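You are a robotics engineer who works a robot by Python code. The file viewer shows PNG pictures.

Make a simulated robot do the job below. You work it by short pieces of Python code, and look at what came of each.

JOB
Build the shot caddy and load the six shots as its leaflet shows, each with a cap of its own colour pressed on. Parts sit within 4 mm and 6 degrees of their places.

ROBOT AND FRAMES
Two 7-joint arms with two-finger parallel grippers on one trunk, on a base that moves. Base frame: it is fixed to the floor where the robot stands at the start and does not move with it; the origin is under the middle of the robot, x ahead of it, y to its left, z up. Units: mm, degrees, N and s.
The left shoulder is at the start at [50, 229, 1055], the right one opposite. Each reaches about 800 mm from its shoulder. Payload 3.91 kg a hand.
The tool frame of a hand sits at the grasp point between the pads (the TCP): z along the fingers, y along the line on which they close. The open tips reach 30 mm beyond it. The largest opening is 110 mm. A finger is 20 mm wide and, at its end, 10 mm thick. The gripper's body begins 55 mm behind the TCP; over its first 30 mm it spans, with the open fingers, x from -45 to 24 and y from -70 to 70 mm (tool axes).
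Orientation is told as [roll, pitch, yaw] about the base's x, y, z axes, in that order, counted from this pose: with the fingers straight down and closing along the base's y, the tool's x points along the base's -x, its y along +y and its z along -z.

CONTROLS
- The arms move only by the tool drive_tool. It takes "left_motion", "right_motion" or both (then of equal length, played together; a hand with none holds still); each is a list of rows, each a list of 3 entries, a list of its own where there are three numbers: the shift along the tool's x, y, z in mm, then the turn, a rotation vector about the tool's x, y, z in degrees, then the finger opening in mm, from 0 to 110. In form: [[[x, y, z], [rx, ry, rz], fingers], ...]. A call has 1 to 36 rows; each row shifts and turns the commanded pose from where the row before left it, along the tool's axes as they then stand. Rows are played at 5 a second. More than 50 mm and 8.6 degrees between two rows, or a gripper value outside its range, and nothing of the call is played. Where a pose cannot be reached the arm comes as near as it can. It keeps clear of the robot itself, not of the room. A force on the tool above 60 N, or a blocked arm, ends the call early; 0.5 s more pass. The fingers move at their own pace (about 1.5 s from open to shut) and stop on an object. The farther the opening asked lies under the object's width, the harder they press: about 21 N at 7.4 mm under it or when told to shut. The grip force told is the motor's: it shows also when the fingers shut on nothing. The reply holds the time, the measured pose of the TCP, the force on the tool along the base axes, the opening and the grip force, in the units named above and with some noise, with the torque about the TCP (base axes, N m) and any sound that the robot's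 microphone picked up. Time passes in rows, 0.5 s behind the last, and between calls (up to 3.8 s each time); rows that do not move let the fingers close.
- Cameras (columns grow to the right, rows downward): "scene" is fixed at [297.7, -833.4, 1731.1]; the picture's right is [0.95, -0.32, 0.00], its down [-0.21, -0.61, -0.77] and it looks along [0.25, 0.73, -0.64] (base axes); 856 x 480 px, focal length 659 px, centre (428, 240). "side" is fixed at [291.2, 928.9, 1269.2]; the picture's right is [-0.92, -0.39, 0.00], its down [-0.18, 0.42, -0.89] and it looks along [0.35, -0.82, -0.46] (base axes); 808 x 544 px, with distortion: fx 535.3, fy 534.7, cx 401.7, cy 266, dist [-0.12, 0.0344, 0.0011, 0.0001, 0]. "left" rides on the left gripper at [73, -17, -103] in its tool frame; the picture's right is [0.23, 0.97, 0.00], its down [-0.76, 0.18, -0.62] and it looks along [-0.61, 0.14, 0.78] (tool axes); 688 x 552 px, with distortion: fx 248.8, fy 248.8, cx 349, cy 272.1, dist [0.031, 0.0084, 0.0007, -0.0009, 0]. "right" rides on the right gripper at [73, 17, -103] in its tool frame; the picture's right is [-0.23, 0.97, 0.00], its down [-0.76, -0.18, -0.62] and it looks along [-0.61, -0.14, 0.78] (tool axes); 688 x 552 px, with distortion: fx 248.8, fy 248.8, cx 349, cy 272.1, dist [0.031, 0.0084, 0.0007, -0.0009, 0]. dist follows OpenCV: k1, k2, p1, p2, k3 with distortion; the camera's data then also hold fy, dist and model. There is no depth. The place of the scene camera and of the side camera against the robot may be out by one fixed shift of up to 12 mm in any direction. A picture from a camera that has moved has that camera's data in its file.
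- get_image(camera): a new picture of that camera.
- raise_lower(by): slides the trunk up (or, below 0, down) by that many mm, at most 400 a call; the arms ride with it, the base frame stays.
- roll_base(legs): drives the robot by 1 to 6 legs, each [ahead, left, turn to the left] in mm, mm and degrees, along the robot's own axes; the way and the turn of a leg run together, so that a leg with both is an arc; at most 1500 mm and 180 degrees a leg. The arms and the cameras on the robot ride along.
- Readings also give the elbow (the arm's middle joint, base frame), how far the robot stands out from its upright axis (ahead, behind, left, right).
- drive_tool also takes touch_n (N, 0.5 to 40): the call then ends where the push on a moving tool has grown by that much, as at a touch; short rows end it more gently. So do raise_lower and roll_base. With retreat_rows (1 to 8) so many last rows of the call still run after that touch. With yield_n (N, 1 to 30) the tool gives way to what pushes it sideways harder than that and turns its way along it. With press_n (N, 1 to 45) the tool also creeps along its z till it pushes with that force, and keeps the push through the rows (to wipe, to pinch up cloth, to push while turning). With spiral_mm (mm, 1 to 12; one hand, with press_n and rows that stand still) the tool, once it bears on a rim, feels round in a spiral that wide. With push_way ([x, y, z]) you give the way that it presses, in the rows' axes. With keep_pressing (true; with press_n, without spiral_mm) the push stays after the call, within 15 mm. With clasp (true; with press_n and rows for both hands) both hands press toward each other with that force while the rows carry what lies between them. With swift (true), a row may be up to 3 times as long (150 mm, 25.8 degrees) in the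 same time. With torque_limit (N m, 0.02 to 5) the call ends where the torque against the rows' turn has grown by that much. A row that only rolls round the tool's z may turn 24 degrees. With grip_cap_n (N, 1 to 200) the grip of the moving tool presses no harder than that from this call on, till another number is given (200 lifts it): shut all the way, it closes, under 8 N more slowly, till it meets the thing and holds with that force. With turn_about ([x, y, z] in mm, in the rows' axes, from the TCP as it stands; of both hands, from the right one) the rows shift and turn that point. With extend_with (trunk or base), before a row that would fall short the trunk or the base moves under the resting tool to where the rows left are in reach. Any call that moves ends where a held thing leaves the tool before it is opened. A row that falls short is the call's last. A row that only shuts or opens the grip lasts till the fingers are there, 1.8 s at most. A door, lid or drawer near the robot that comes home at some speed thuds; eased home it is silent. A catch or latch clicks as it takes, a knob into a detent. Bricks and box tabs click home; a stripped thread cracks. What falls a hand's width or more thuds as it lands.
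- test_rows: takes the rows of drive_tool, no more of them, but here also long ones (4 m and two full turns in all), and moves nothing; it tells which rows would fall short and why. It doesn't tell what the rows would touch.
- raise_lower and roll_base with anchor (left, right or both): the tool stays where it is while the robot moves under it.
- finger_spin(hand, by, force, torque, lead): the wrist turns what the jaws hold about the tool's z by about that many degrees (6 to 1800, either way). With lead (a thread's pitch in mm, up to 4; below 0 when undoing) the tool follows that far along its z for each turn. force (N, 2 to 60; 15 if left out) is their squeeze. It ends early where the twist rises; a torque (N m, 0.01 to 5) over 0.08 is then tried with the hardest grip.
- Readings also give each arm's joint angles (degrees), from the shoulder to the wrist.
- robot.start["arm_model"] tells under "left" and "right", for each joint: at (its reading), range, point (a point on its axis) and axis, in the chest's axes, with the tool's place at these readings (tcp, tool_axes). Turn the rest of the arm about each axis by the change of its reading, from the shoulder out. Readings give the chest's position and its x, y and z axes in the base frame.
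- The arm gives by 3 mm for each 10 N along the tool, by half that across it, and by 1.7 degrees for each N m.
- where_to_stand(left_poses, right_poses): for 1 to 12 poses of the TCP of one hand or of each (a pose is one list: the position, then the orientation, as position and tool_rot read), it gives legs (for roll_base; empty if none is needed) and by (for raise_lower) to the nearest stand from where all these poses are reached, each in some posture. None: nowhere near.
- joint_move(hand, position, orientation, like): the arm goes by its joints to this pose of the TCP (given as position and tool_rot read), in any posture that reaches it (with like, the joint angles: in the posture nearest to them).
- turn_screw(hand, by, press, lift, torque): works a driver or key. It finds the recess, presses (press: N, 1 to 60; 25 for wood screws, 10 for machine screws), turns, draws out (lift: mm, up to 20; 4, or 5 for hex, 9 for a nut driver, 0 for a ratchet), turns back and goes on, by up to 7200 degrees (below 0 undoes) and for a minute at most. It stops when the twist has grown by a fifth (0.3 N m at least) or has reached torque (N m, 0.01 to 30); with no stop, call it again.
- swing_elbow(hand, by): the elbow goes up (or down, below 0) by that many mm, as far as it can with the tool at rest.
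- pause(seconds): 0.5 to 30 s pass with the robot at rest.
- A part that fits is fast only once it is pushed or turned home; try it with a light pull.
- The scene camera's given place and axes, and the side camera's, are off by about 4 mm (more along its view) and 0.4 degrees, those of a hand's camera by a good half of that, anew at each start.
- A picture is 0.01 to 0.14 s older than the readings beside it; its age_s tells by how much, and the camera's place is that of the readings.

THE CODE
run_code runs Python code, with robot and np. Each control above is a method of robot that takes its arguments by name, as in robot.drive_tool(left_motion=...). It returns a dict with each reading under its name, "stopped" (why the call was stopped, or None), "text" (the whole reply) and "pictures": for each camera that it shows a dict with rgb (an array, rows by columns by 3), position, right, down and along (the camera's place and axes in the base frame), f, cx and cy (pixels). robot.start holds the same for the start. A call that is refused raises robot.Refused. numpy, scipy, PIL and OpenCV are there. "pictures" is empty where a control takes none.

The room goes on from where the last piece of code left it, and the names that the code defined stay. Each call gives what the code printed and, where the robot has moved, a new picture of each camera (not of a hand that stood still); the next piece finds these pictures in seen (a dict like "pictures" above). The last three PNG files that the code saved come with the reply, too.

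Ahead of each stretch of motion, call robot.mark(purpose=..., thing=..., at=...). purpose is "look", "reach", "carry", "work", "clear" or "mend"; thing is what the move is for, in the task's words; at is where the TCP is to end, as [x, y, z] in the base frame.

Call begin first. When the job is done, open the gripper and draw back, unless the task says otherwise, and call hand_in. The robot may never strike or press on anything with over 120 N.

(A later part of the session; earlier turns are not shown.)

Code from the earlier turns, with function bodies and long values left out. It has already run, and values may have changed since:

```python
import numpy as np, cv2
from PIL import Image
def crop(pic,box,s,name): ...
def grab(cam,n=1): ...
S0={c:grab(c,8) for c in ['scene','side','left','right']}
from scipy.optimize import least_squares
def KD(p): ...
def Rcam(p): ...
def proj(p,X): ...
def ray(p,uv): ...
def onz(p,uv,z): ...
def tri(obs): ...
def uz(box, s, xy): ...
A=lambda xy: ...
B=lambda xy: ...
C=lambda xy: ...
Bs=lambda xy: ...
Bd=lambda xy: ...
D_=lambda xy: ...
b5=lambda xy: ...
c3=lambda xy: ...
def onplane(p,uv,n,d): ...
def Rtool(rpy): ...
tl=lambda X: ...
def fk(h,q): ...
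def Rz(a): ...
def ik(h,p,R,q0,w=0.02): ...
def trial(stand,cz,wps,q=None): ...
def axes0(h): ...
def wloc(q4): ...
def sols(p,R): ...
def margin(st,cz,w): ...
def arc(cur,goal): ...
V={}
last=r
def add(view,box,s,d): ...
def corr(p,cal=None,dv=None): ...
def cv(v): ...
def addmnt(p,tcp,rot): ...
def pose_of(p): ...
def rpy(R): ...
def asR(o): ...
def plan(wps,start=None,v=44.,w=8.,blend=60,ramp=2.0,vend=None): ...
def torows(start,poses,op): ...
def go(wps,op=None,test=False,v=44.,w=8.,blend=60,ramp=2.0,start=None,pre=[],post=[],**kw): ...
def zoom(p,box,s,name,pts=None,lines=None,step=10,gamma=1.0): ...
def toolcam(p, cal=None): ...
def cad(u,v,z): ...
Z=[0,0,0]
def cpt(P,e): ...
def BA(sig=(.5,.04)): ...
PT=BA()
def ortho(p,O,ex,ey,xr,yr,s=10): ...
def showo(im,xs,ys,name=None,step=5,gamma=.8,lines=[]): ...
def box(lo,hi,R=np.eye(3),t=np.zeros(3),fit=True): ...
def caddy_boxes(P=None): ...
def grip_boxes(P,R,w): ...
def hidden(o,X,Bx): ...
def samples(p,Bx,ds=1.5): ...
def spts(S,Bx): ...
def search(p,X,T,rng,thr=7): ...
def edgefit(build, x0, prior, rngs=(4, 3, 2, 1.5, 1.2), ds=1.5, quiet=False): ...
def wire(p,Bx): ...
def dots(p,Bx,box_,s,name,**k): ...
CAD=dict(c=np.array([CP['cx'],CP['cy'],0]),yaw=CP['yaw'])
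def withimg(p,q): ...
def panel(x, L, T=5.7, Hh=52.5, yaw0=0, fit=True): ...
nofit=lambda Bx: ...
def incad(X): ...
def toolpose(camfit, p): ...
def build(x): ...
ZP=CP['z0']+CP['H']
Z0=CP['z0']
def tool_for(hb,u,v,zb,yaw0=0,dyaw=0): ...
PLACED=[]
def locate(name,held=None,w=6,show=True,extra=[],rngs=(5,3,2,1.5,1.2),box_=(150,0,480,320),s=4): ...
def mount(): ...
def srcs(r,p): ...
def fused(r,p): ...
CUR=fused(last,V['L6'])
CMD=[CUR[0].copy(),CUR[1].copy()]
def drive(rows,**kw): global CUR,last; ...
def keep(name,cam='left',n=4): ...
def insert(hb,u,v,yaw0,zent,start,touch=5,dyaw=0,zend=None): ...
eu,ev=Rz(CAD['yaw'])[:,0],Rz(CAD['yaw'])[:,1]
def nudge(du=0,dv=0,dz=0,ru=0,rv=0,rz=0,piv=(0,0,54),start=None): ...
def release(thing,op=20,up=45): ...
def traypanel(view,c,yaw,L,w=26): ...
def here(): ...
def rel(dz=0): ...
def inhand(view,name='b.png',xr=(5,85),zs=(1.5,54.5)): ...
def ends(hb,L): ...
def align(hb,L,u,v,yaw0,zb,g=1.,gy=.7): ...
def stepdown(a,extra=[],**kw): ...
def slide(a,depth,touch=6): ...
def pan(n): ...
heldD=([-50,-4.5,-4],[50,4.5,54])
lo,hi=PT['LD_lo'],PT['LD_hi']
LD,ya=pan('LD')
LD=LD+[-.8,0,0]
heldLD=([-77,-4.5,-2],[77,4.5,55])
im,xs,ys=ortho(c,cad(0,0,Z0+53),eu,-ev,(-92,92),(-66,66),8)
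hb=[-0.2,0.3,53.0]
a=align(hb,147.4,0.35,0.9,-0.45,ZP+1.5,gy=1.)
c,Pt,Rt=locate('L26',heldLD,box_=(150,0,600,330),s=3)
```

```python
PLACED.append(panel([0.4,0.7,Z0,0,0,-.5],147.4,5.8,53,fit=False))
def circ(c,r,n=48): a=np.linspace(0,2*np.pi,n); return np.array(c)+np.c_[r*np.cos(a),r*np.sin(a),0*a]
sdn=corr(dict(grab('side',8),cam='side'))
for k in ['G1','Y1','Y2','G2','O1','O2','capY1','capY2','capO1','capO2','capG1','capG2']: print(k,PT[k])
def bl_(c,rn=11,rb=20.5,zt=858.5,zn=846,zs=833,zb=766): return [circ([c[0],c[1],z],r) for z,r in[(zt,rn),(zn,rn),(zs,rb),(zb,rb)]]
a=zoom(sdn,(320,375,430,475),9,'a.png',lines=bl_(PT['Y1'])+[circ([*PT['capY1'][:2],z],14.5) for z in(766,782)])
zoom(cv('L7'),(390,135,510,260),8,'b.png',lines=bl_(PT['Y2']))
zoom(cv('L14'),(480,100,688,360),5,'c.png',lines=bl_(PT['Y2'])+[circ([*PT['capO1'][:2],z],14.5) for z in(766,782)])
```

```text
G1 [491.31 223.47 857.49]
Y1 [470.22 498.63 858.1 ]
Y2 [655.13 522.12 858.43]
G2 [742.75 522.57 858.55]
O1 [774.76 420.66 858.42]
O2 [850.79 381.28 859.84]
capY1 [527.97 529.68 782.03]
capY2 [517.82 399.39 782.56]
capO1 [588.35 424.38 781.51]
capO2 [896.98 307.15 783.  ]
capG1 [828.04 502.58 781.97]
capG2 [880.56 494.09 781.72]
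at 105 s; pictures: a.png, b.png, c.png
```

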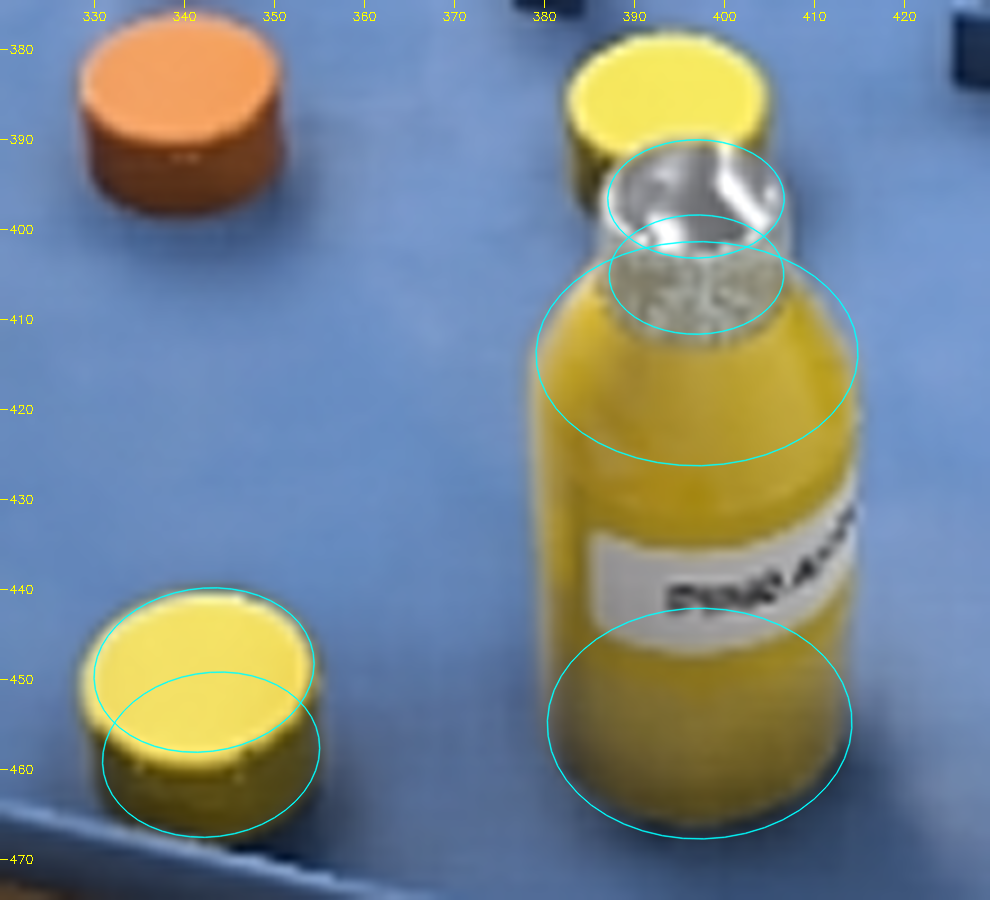

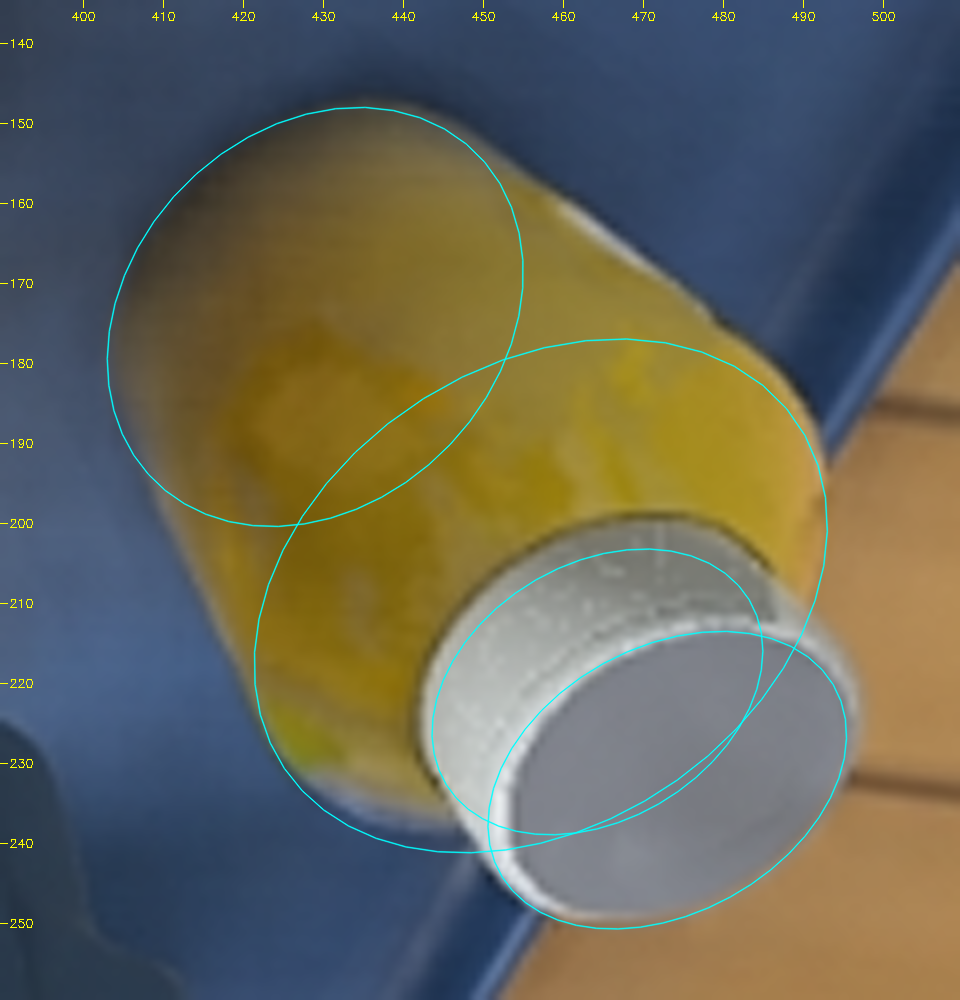

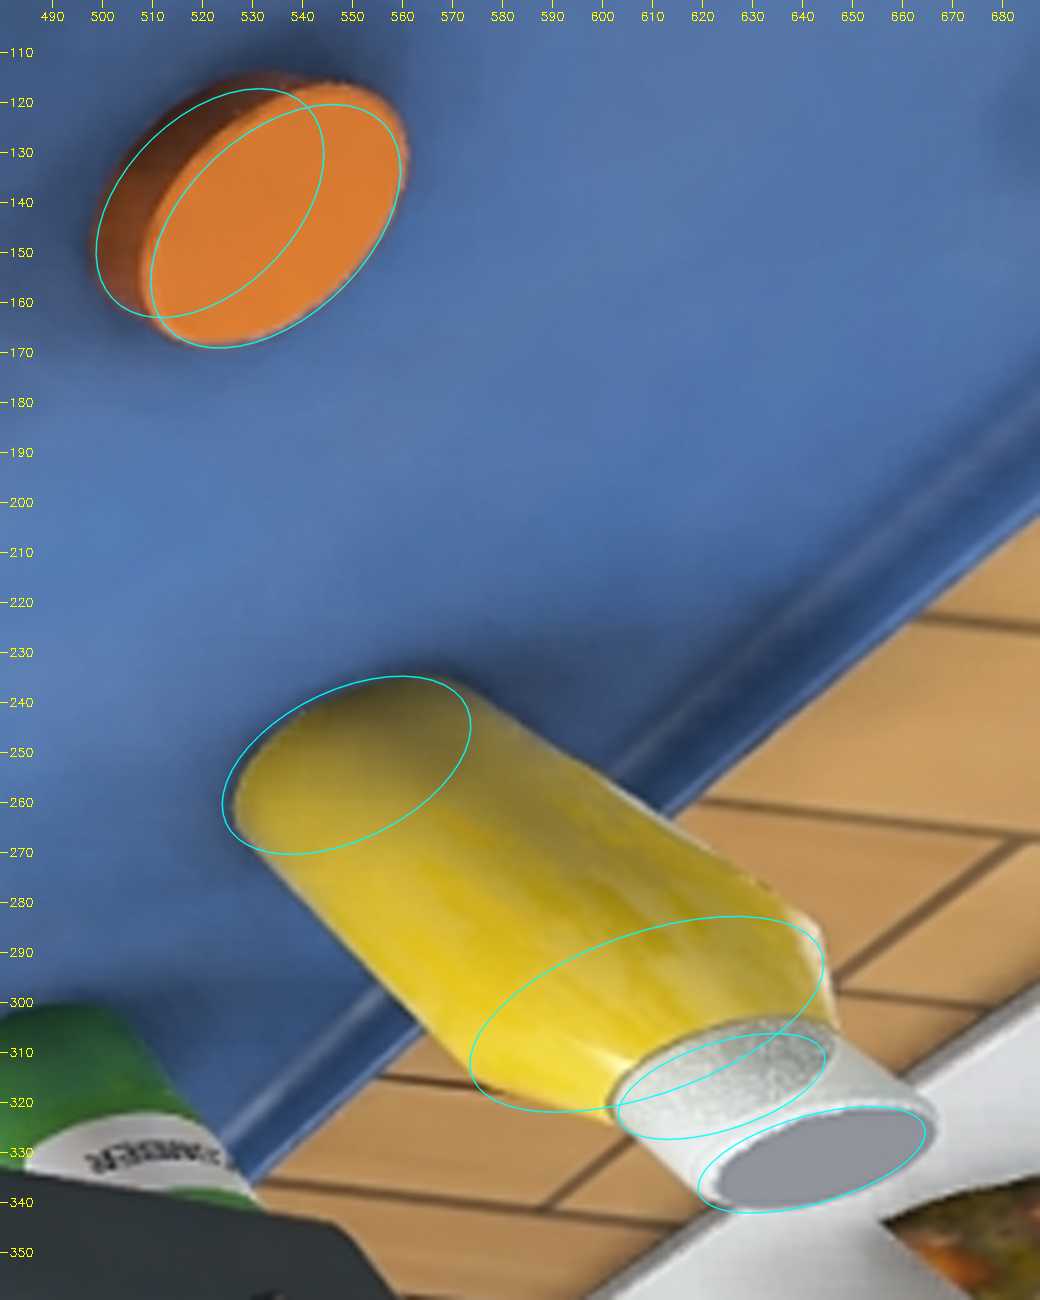

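```python
CMD[0]=CMD[0]+[.2,-1,1]
release('long divider',op=18,up=50)
G1=PT['G1']+[-.5,0,0]
for ya in(-20,10,-50):
    go([(rel(30),None,25),((580,60,925),-35,120),((G1[0],G1[1],925),ya,30),((G1[0],G1[1],876.5),ya),((G1[0],G1[1],975),ya)],op=44,test=True)
```

```text
t 106.8 pos [ 703.73 -194.22  881.62] rpy [  0.25  -0.01 -56.68] | -cmd [0.16 0.08 1.2 ] [ 0.25 -0.01 -0.16] | F [0.1, 0.6, 1.3] T [0.0, 0.02, 0.02] w 18.2 0.0 q [ 64.  42. -62.  90.  70. -99.  18.] cz 1127.9  []
16 every row is in reach
17 every row is in reach
16 every row is in reach
at 107 s; pictures: scene, left, side
```

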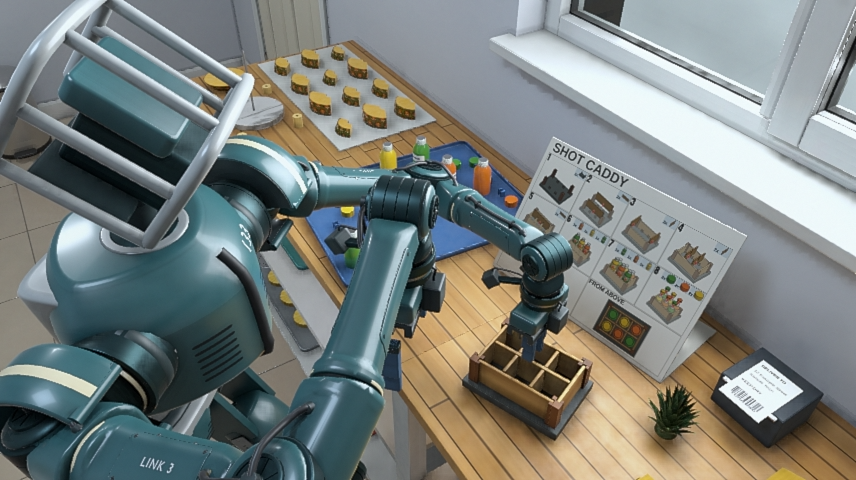

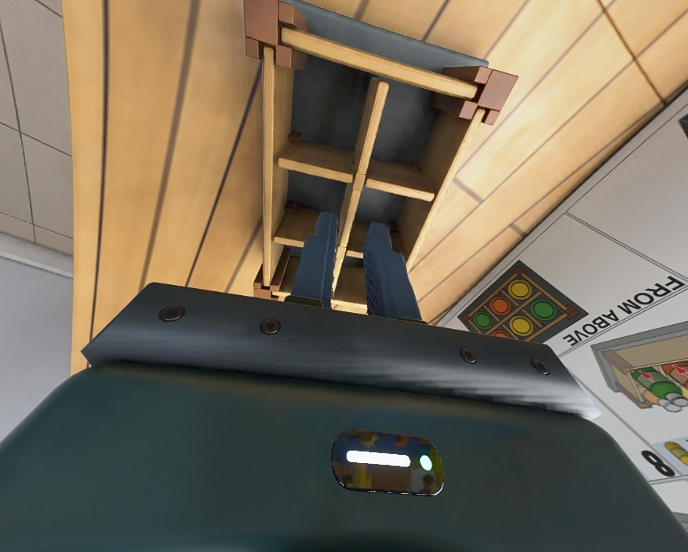

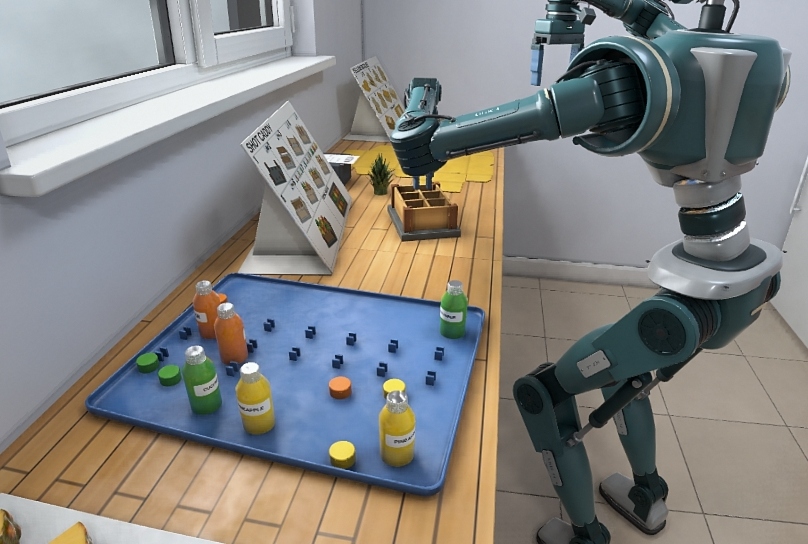

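```python
def circfit(p,c,r,occ=[],free_r=True,rngs=(6,4,2.5,1.5,1.5),R=np.eye(3),arc=None,thr=6):
    a=np.linspace(0,2*np.pi,90,endpoint=False)
    if arc is not None: a=np.radians(np.linspace(arc[0],arc[1],60))
    U=np.c_[np.cos(a),np.sin(a),0*a]@R.T; T=np.c_[-np.sin(a),np.cos(a),0*a]@R.T; x=np.array([0,0,r],float); c=np.array(c,float)
    pt=lambda x:c+R@[x[0],x[1],0]+x[2]*U
    for rng in rngs:
        X=pt(x); m,n,ok,w=search(p,X,T,rng,thr); ok&=~hidden(np.array(p['position']),X,occ)
        s=least_squares(lambda x:np.r_[(((proj(p,pt(x))-m)*n).sum(1)*np.sqrt(w))[ok]/.4,(x[2]-r)*(3 if free_r else 100)],x,loss='cauchy',f_scale=max(1,rng/1.5)); x=s.x
    print('circle',c+R@[x[0],x[1],0],'r',round(x[2],2),'n',ok.sum(),'med',np.median(abs(s.fun[:-1])).round(2)*.4)
    return c+R@[x[0],x[1],0],x[2]
def toolview(view,z,name='b.png',circles=[],xr=(-30,45),yr=(-28,28),s=12):
    return showo(*ortho(toolcam(V[view]),[0,0,z],[1,0,0],[0,1,0],xr,yr,s),name,step=5,lines=[circ([c[0],c[1],0],c[2])[:,:2] for c in circles],gamma=1)
def fing(w): return [box([-10.5,s*(w/2-.5),-60],[10.5,s*(w/2+11),30.5],fit=False) for s in(-1,1)]+[box([-10.5,s*(w/2-.5),-60],[10.5,s*(w/2+17),9],fit=False) for s in(-1,1)]
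robot.mark(purpose='reach',thing='green shot',at=[G1[0],G1[1],876.5])
go([(rel(30),None,25),((580,60,925),-35,120),((G1[0],G1[1],925),-20,25),((G1[0],G1[1],900),-20)],op=44,ramp=2.5)
keep('L27'); zt=CUR[0][2]-858
cc,r=circfit(toolcam(V['L27']),[0,0,zt],11.5,fing(44)); toolview('L27',zt,circles=[(cc[0],cc[1],r)]); print(CUR[0]+CUR[1]@cc)
```

```text
t 110.2 pos [491.24 224.21 899.81] rpy [  0.19  -0.25 -19.75] | -cmd [ 0.43  0.74 -0.19] [ 0.19 -0.25  0.25] | F [0.8, -0.5, 0.3] T [0.02, 0.02, -0.02] w 44.4 0.0 q [ 55. 143. -90. 138.  93. -54.   7.] cz 1126.3  []
circle [-0.29 -1.64 41.81] r 11.13 n 90 med 0.11599999999999999
[491.18 222.64 858.  ]
at 110 s; pictures: scene, left, side, b.png
```

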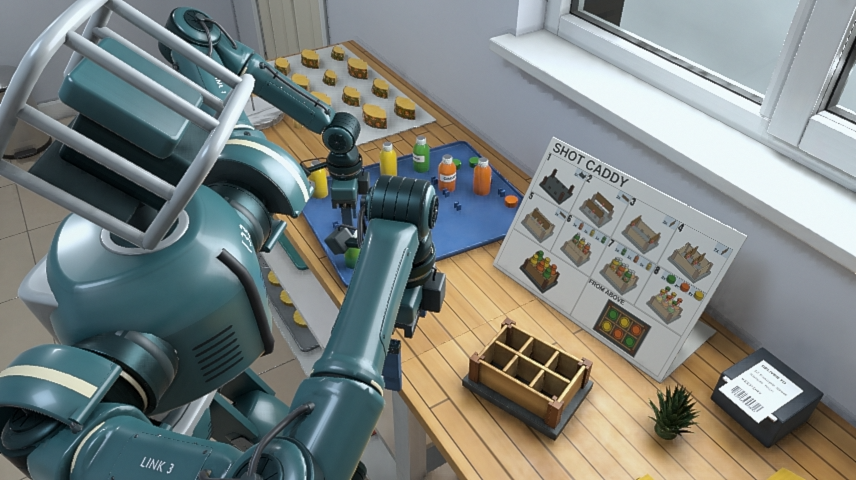

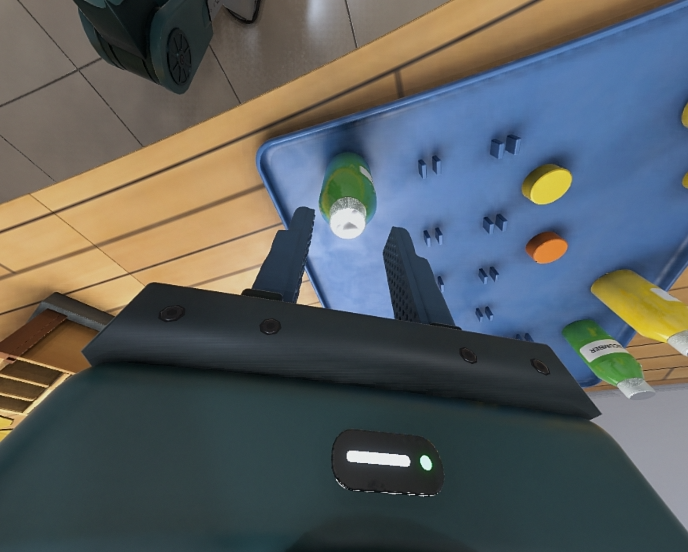

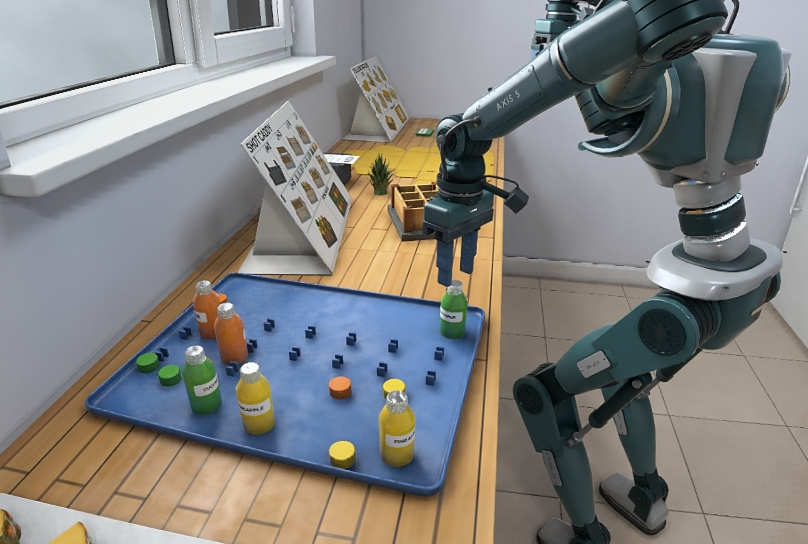

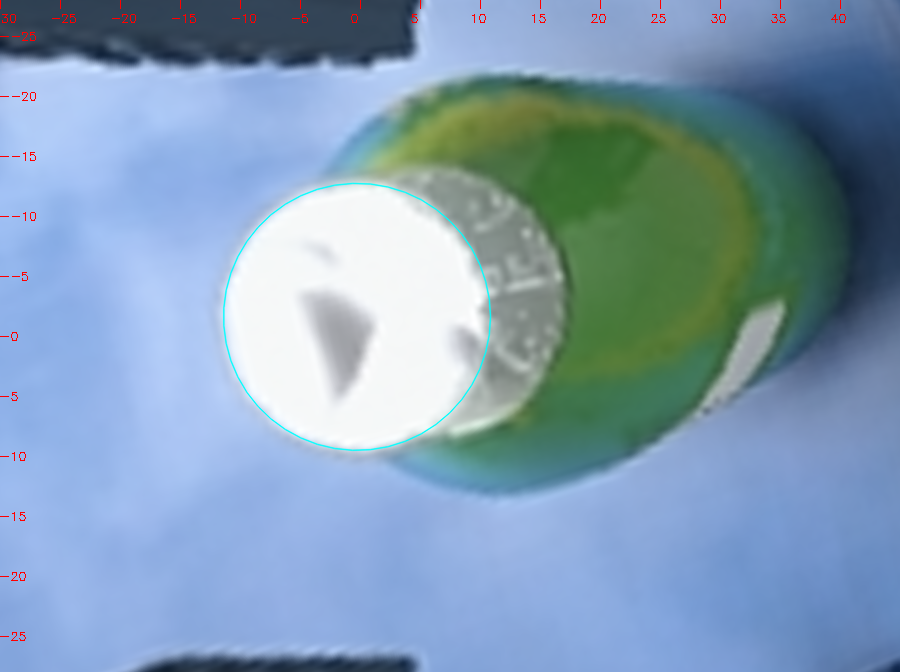

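```python
def down_and_grip(cc,dz,op,shut=0,**kw):
    P_,R_=here(); t=P_+R_@[cc[0],cc[1],0]-[0,0,dz]
    return go([(t,R_)],op=op,v=20,ramp=1.5,post=[[Z,Z,shut]],**kw)
CELL={'BL':(-51.9,26.6),'BM':(.3,26.4),'BR':(52.4,26.1),'FL':(-51.9,-25.4),'FM':(.3,-25.6),'FR':(52.4,-25.9)}
YC=CAD['yaw']; HB=110.5
down_and_grip(cc,CUR[0][2]-876.5,44)
keep('L28'); assert 19<last['left_gripper_width']<26
robot.mark(purpose='carry',thing='green shot',at=list(cad(*CELL['BL'],Z0+HB)))
u,v=CELL['BL']
go([(rel(45),None,35),((570,90,965),-35,120),(cad(u,v-.8,972),YC,22),(cad(u,v-.8,ZP+HB+3),YC)],op=0,ramp=2.5,post=[[Z,Z,0]])
heldB=([-22,-22,16],[22,22,112])
c,Pt,Rt=locate('L29',heldB,w=24,box_=(200,0,560,330))
def bottle_lines(Pt,Rt,x=0,y=0,tilt=(0,0)):
    return [Pt+circ([x+tilt[0]*(z-24),y+tilt[1]*(z-24),z],r)@Rt.T for z,r in[(18.5,11.3),(31.5,12),(43.5,20.5),(108,20.5)]]
a=zoom(toolcam(V['L28']),(300,130,420,280),7,None,lines=bottle_lines(np.zeros(3),np.eye(3)))
b=zoom(toolcam(V['L29']),(300,130,420,280),7,None,lines=bottle_lines(np.zeros(3),np.eye(3)))
Image.fromarray(np.hstack([a,b])).save('b.png')
```

```text
t 111.9 pos [490.98 221.79 875.83] rpy [  0.2   -0.11 -19.8 ] | -cmd [ 0.46 -0.04 -0.86] [ 0.2  -0.11  0.2 ] | F [-0.1, -0.5, 0.1] T [-0.02, 0.01, -0.04] w 22.9 21.3 q [ 54. 139. -95. 138.  87. -51.  11.] cz 1126.3  []
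t 115.4 pos [ 696.83 -137.16  947.66] rpy [ -0.06   0.09 -56.01] | -cmd [-0.16 -0.24  0.16] [-0.06  0.09  0.11] | F [-0.1, 0.3, -0.8] T [0.0, 0.02, 0.02] w 22.9 20.7 q [  70.   53.  -62.  100.   80. -103.   19.] cz 1130.2  []
edges [862] med px 0.168 x [ 1.56 -0.08  0.64  0.01  0.   -0.  ]
tool in caddy [-51.82  27.13 947.12] [-0.06  0.08  0.11]
at 115 s; pictures: scene, left, side, a.png, b.png
```

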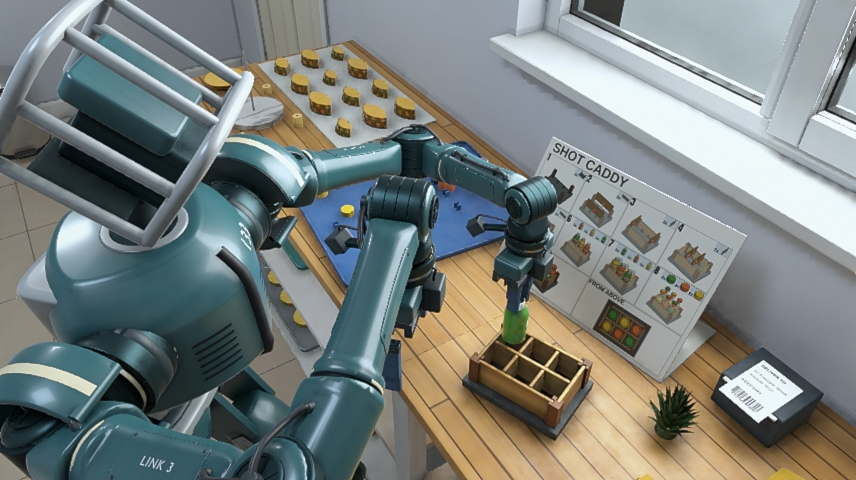

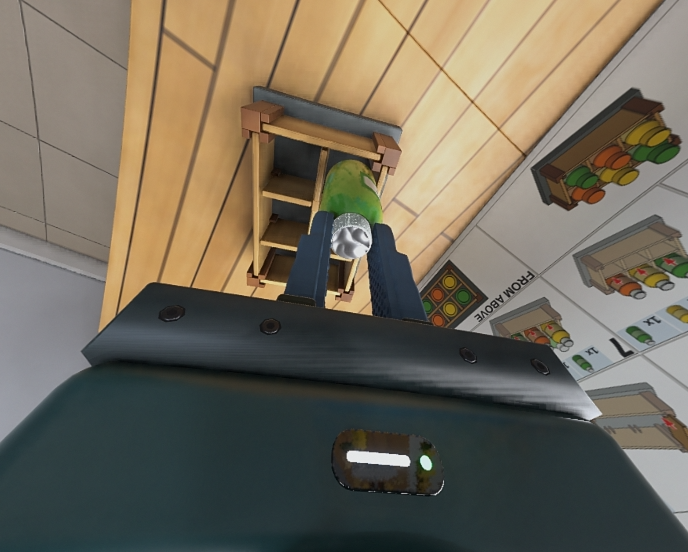

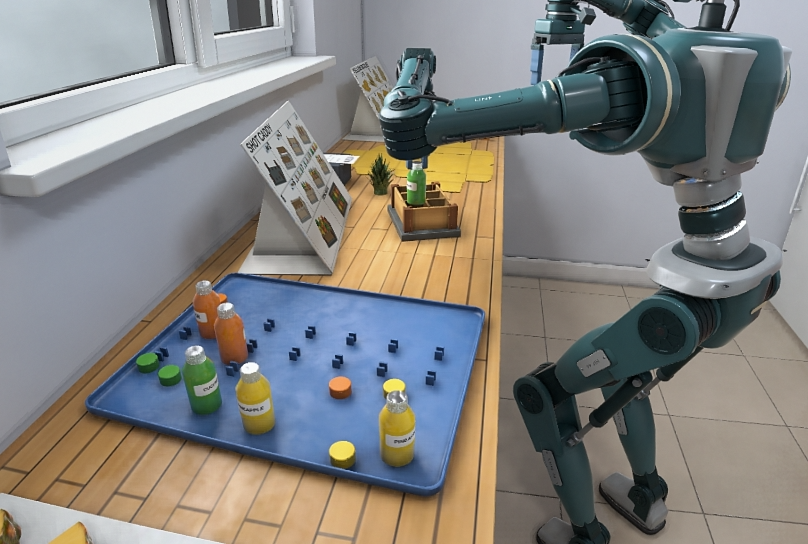

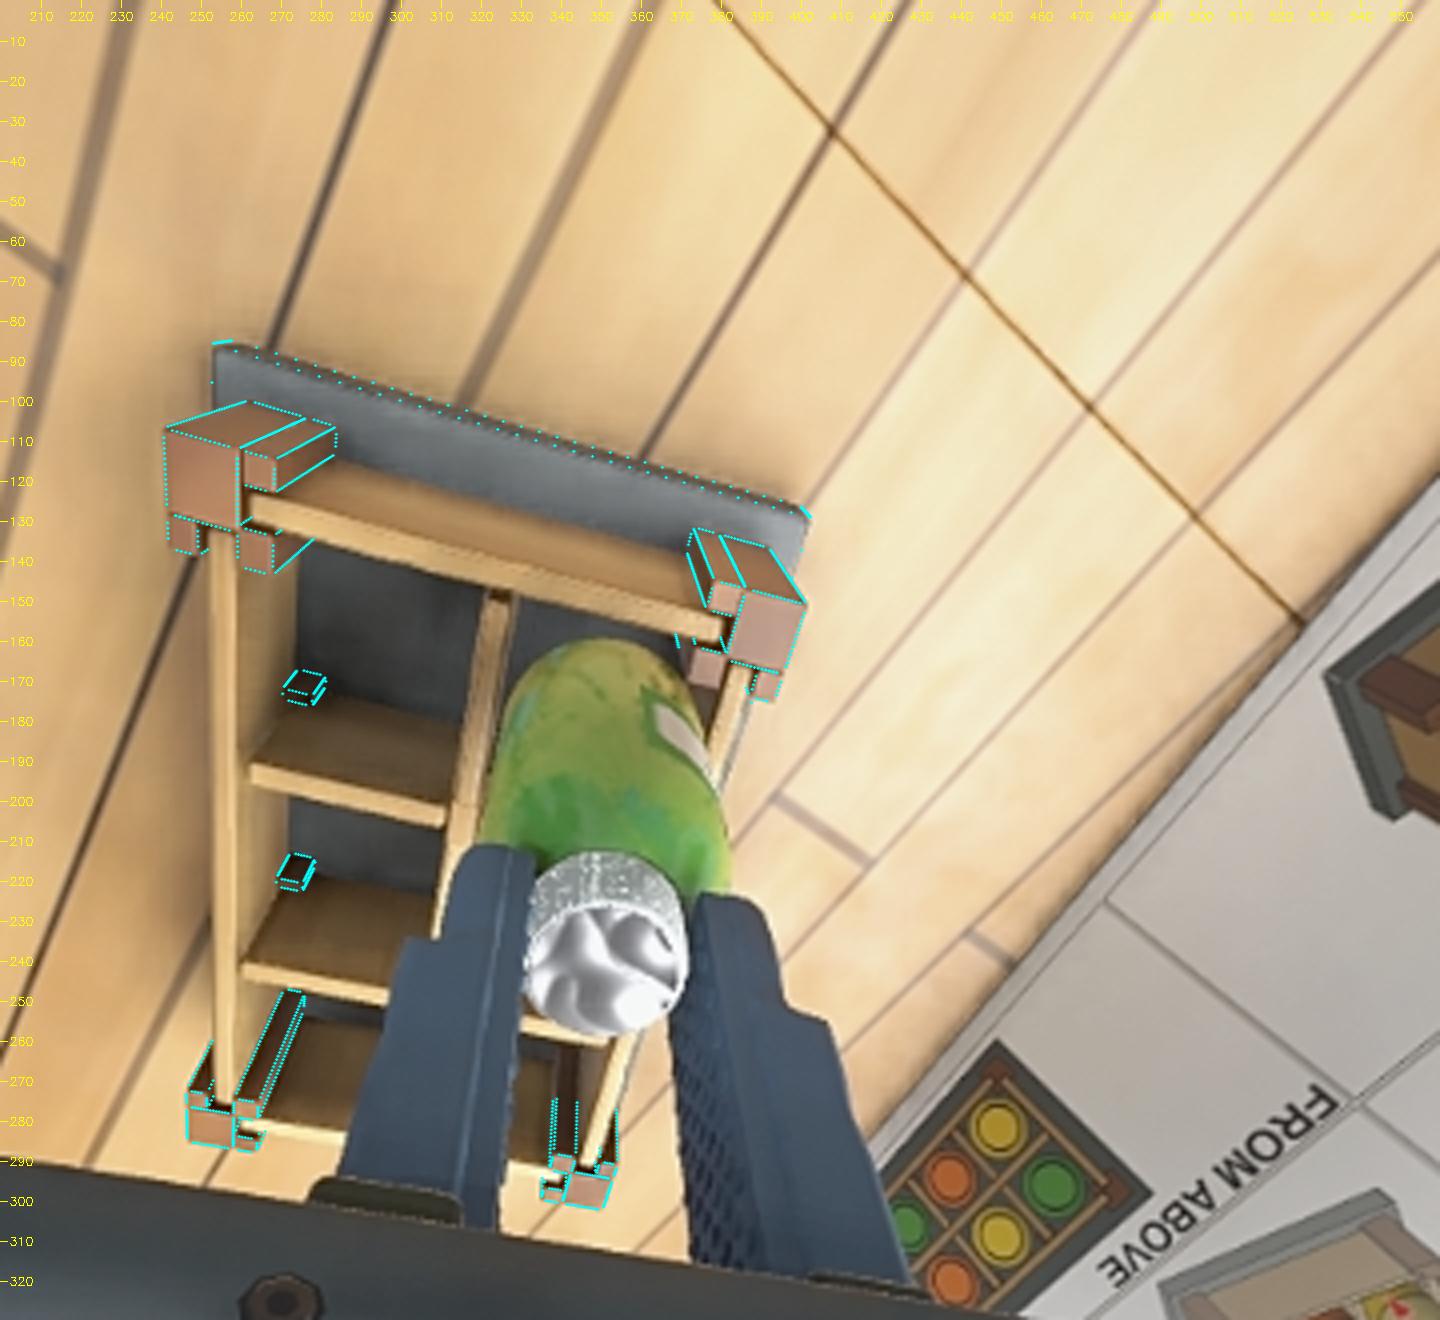

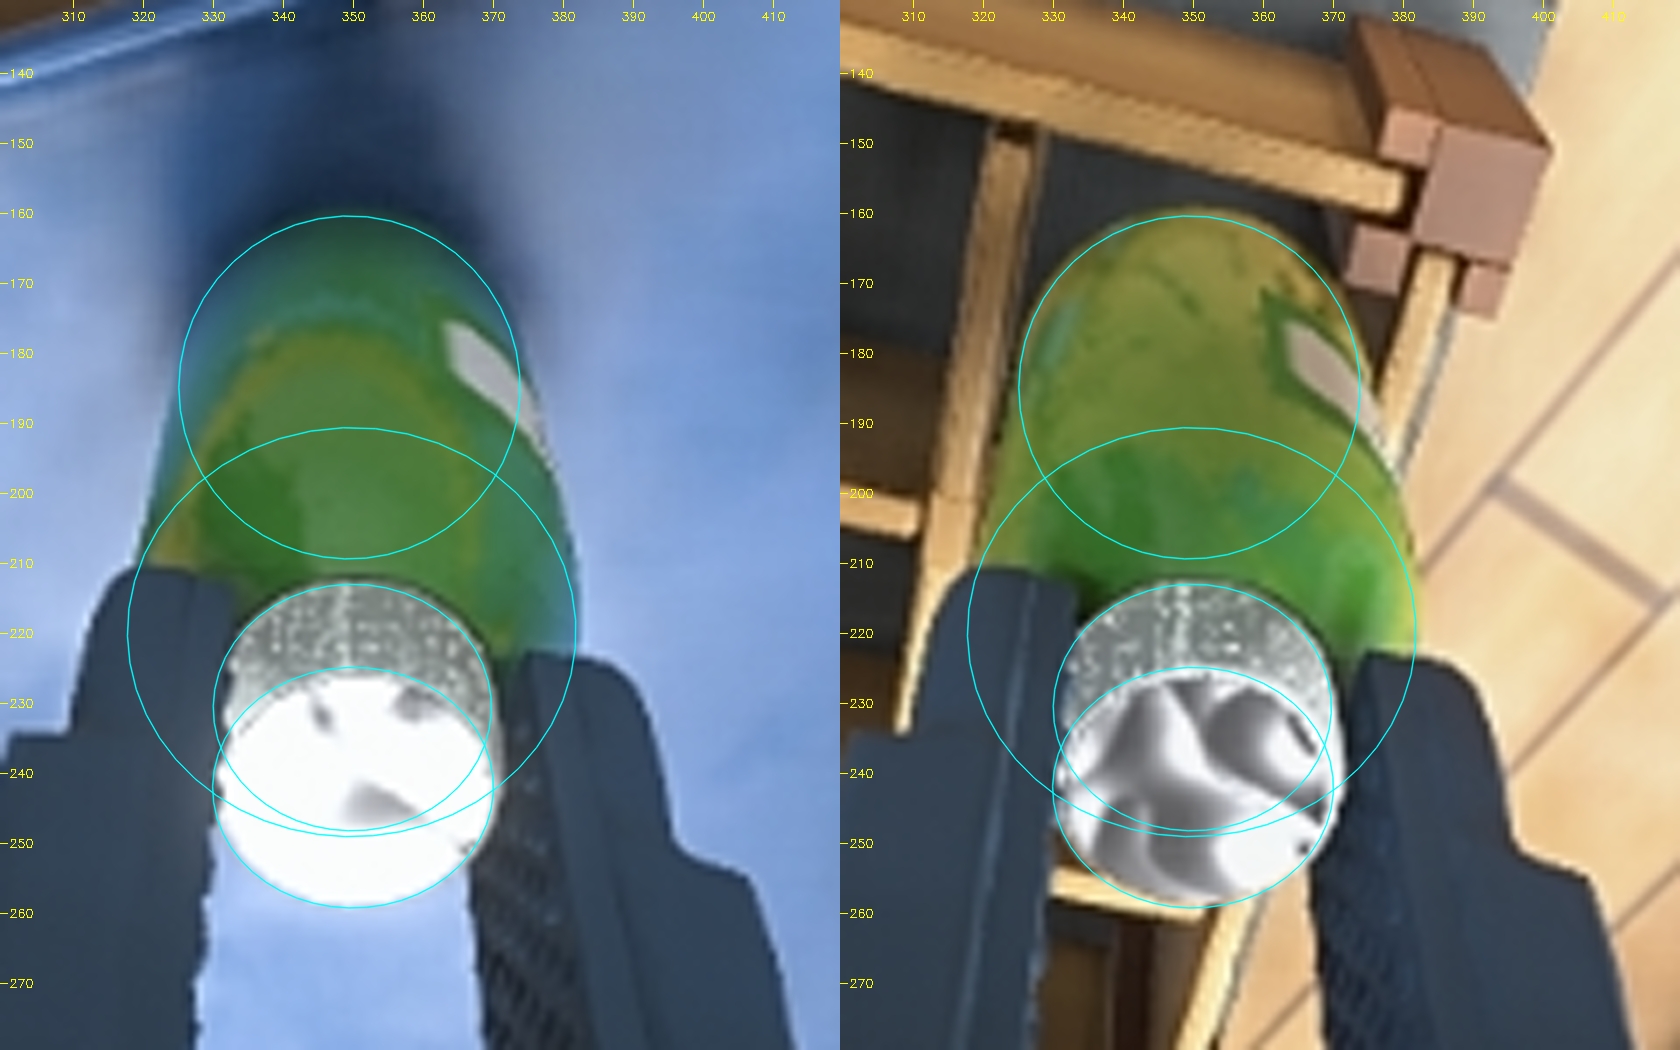

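```python
def set_bottle(cell,hb):
    a=align(hb,1,*CELL[cell],rpy(Rz(-CAD['yaw'])@Rt)[2],ZP-2); slide(a,ZP-2-Z0+.5,touch=5)
    print('bottom z',CUR[0][2]-hb[2])
hb=[.4,.3,110.]
set_bottle('BL',hb)
assert CUR[0][2]-hb[2]<Z0+3
release('green shot',op=36,up=25)
Y1=PT['Y1']+[-.5,0,0]
robot.mark(purpose='reach',thing='yellow shot',at=[Y1[0],Y1[1],876.5])
go([(rel(12),None,10),((600,200,930),-15,200),((Y1[0],Y1[1],925),15,25),((Y1[0],Y1[1],900),15)],op=44,ramp=2.5)
keep('L30'); zt=CUR[0][2]-858
cc,r=circfit(toolcam(V['L30']),[0,0,zt],11.2,fing(44)); toolview('L30',zt,circles=[(cc[0],cc[1],r)]); print(CUR[0]+CUR[1]@cc)
```

```text
ends [[-52.88  27.31 837.12]
 [-52.38  27.31 837.12]
 [-51.88  27.31 837.12]] dyaw 0.0
t 118.5 pos [ 696.51 -138.62  889.03] rpy [  0.12  -0.13 -56.04] | -cmd [-0.16 -0.91  2.63] [ 0.12 -0.13  0.08] | F [-0.2, -0.2, 4.4] T [-0.01, 0.0, 0.02] w 22.9 20.9 q [ 64.  53. -64.  99.  75. -96.  18.] cz 1130.3  []
bottom z 779.034566010654
t 120.2 pos [ 696.71 -138.2   912.14] rpy [  0.11  -0.07 -56.01] | -cmd [ 0.04 -0.49  0.73] [ 0.11 -0.07  0.11] | F [-0.1, -0.3, -0.3] T [-0.01, 0.04, -0.02] w 36.0 0.1 q [ 66.  53. -63. 100.  77. -99.  19.] cz 1130.2  []
t 124.4 pos [469.7  498.92 898.29] rpy [-0.07  0.09 15.04] | -cmd [-0.03  0.28 -1.7 ] [-0.07  0.09  0.04] | F [-0.4, 0.3, 0.2] T [-0.01, -0.02, 0.02] w 44.1 0.0 q [  70.  141. -104.   83.  110.  -66.  -17.] cz 1129.4  []
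circle [-0.31 -2.45 40.29] r 10.88 n 89 med 0.16000000000000003
[470.59 496.56 858.  ]
at 124 s; pictures: scene, left, side, b.png
```

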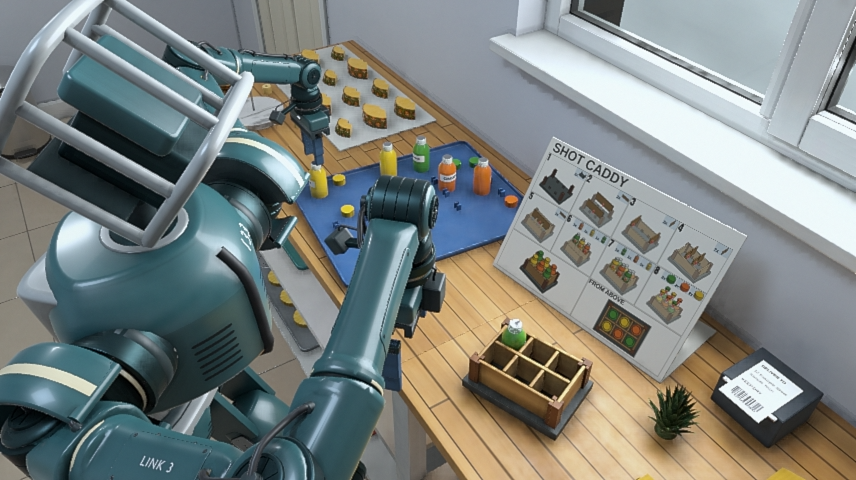

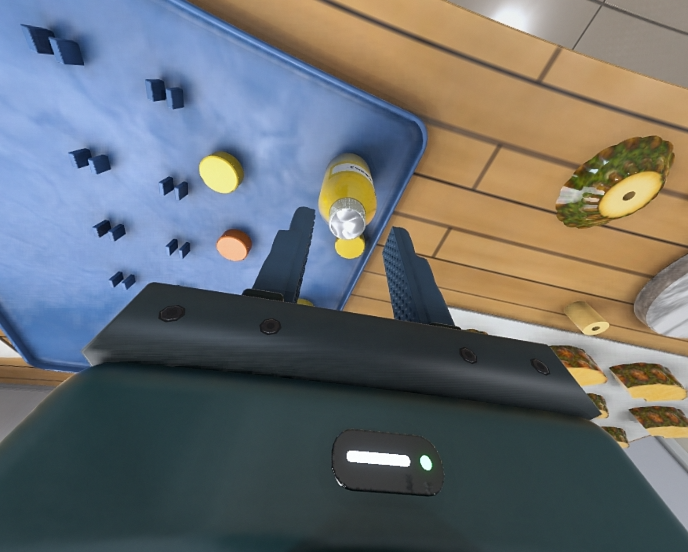

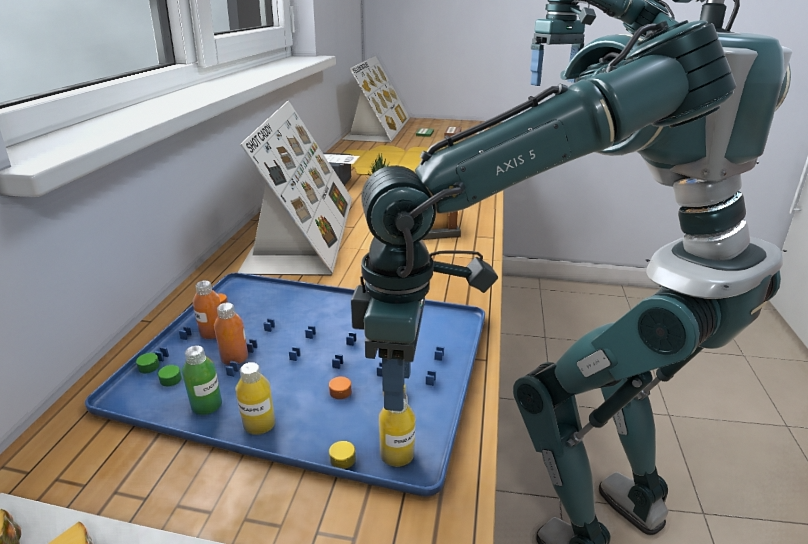

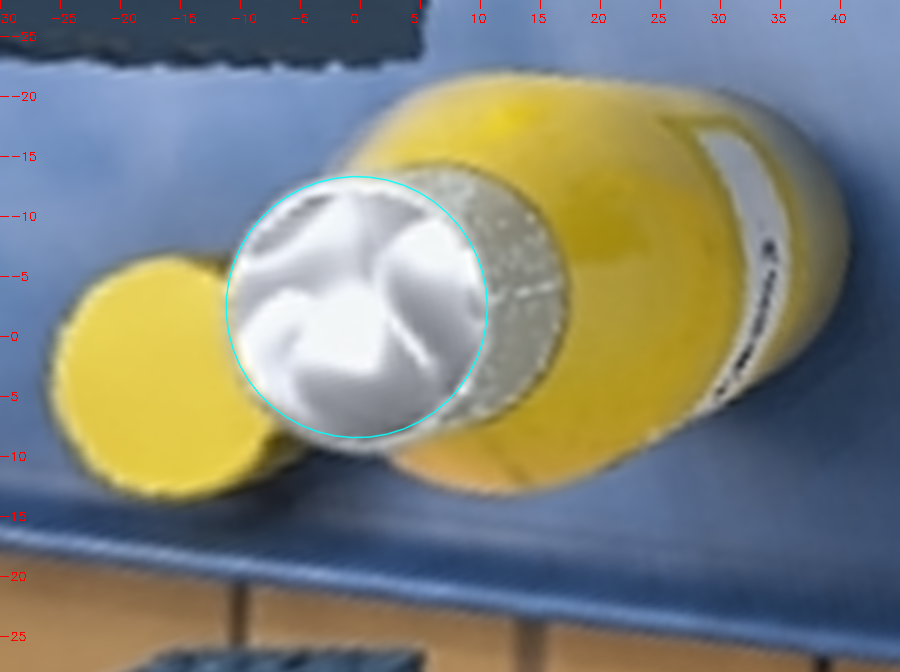

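```python
down_and_grip([cc[0],cc[1]+.4],CUR[0][2]-875.8,44)
assert 19<last['left_gripper_width']<26
def bottle_box(cell): 
    u,v=CELL[cell]; return [box([-20,-20,0],[20,20,72],Rz(YC),cad(u,v,Z0),False),box([-15,-15,0],[15,15,97],Rz(YC),cad(u,v,Z0),False)]
PLACED+=bottle_box('BL')
u,v=CELL['BM']
robot.mark(purpose='carry',thing='yellow shot',at=list(cad(u,v,Z0+HB)))
go([(rel(50),None,40),((590,200,995),-15,200),(cad(u,v-1,1002),YC,22),(cad(u,v-1,ZP+HB+3),YC)],op=0,ramp=2.5,post=[[Z,Z,0]])
c,Pt,Rt=locate('L31',heldB,w=24,show=False)
def showbottle(view): zoom(toolcam(V[view]),(280,100,440,290),6,'b.png',lines=bottle_lines(np.zeros(3),np.eye(3)))
showbottle('L31')
```

```text
t 126.0 pos [471.39 497.67 876.14] rpy [-0.08  0.06 15.03] | -cmd [ 0.83  0.93 -1.36] [-0.08  0.06  0.03] | F [-0.2, -0.6, 0.0] T [0.04, 0.01, -0.04] w 23.1 20.9 q [  72.  140. -108.   82.  109.  -64.  -16.] cz 1129.4  []
t 130.8 pos [ 726.69 -182.15  948.63] rpy [  0.17  -0.38 -55.95] | -cmd [ 0.91 -1.67  1.12] [ 0.17 -0.38  0.17] | F [0.2, -0.8, -1.5] T [0.02, 0.0, -0.01] w 23.1 20.7 q [ 80.  46. -73.  88.  82. -98.  17.] cz 1130.0  []
edges [592] med px 0.196 x [ 1.05 -0.62  0.57 -0.16 -0.01 -0.01]
tool in caddy [  1.57  26.19 947.6 ] [ 0.15 -0.23  0.16]
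at 131 s; pictures: scene, left, side, b.png
```

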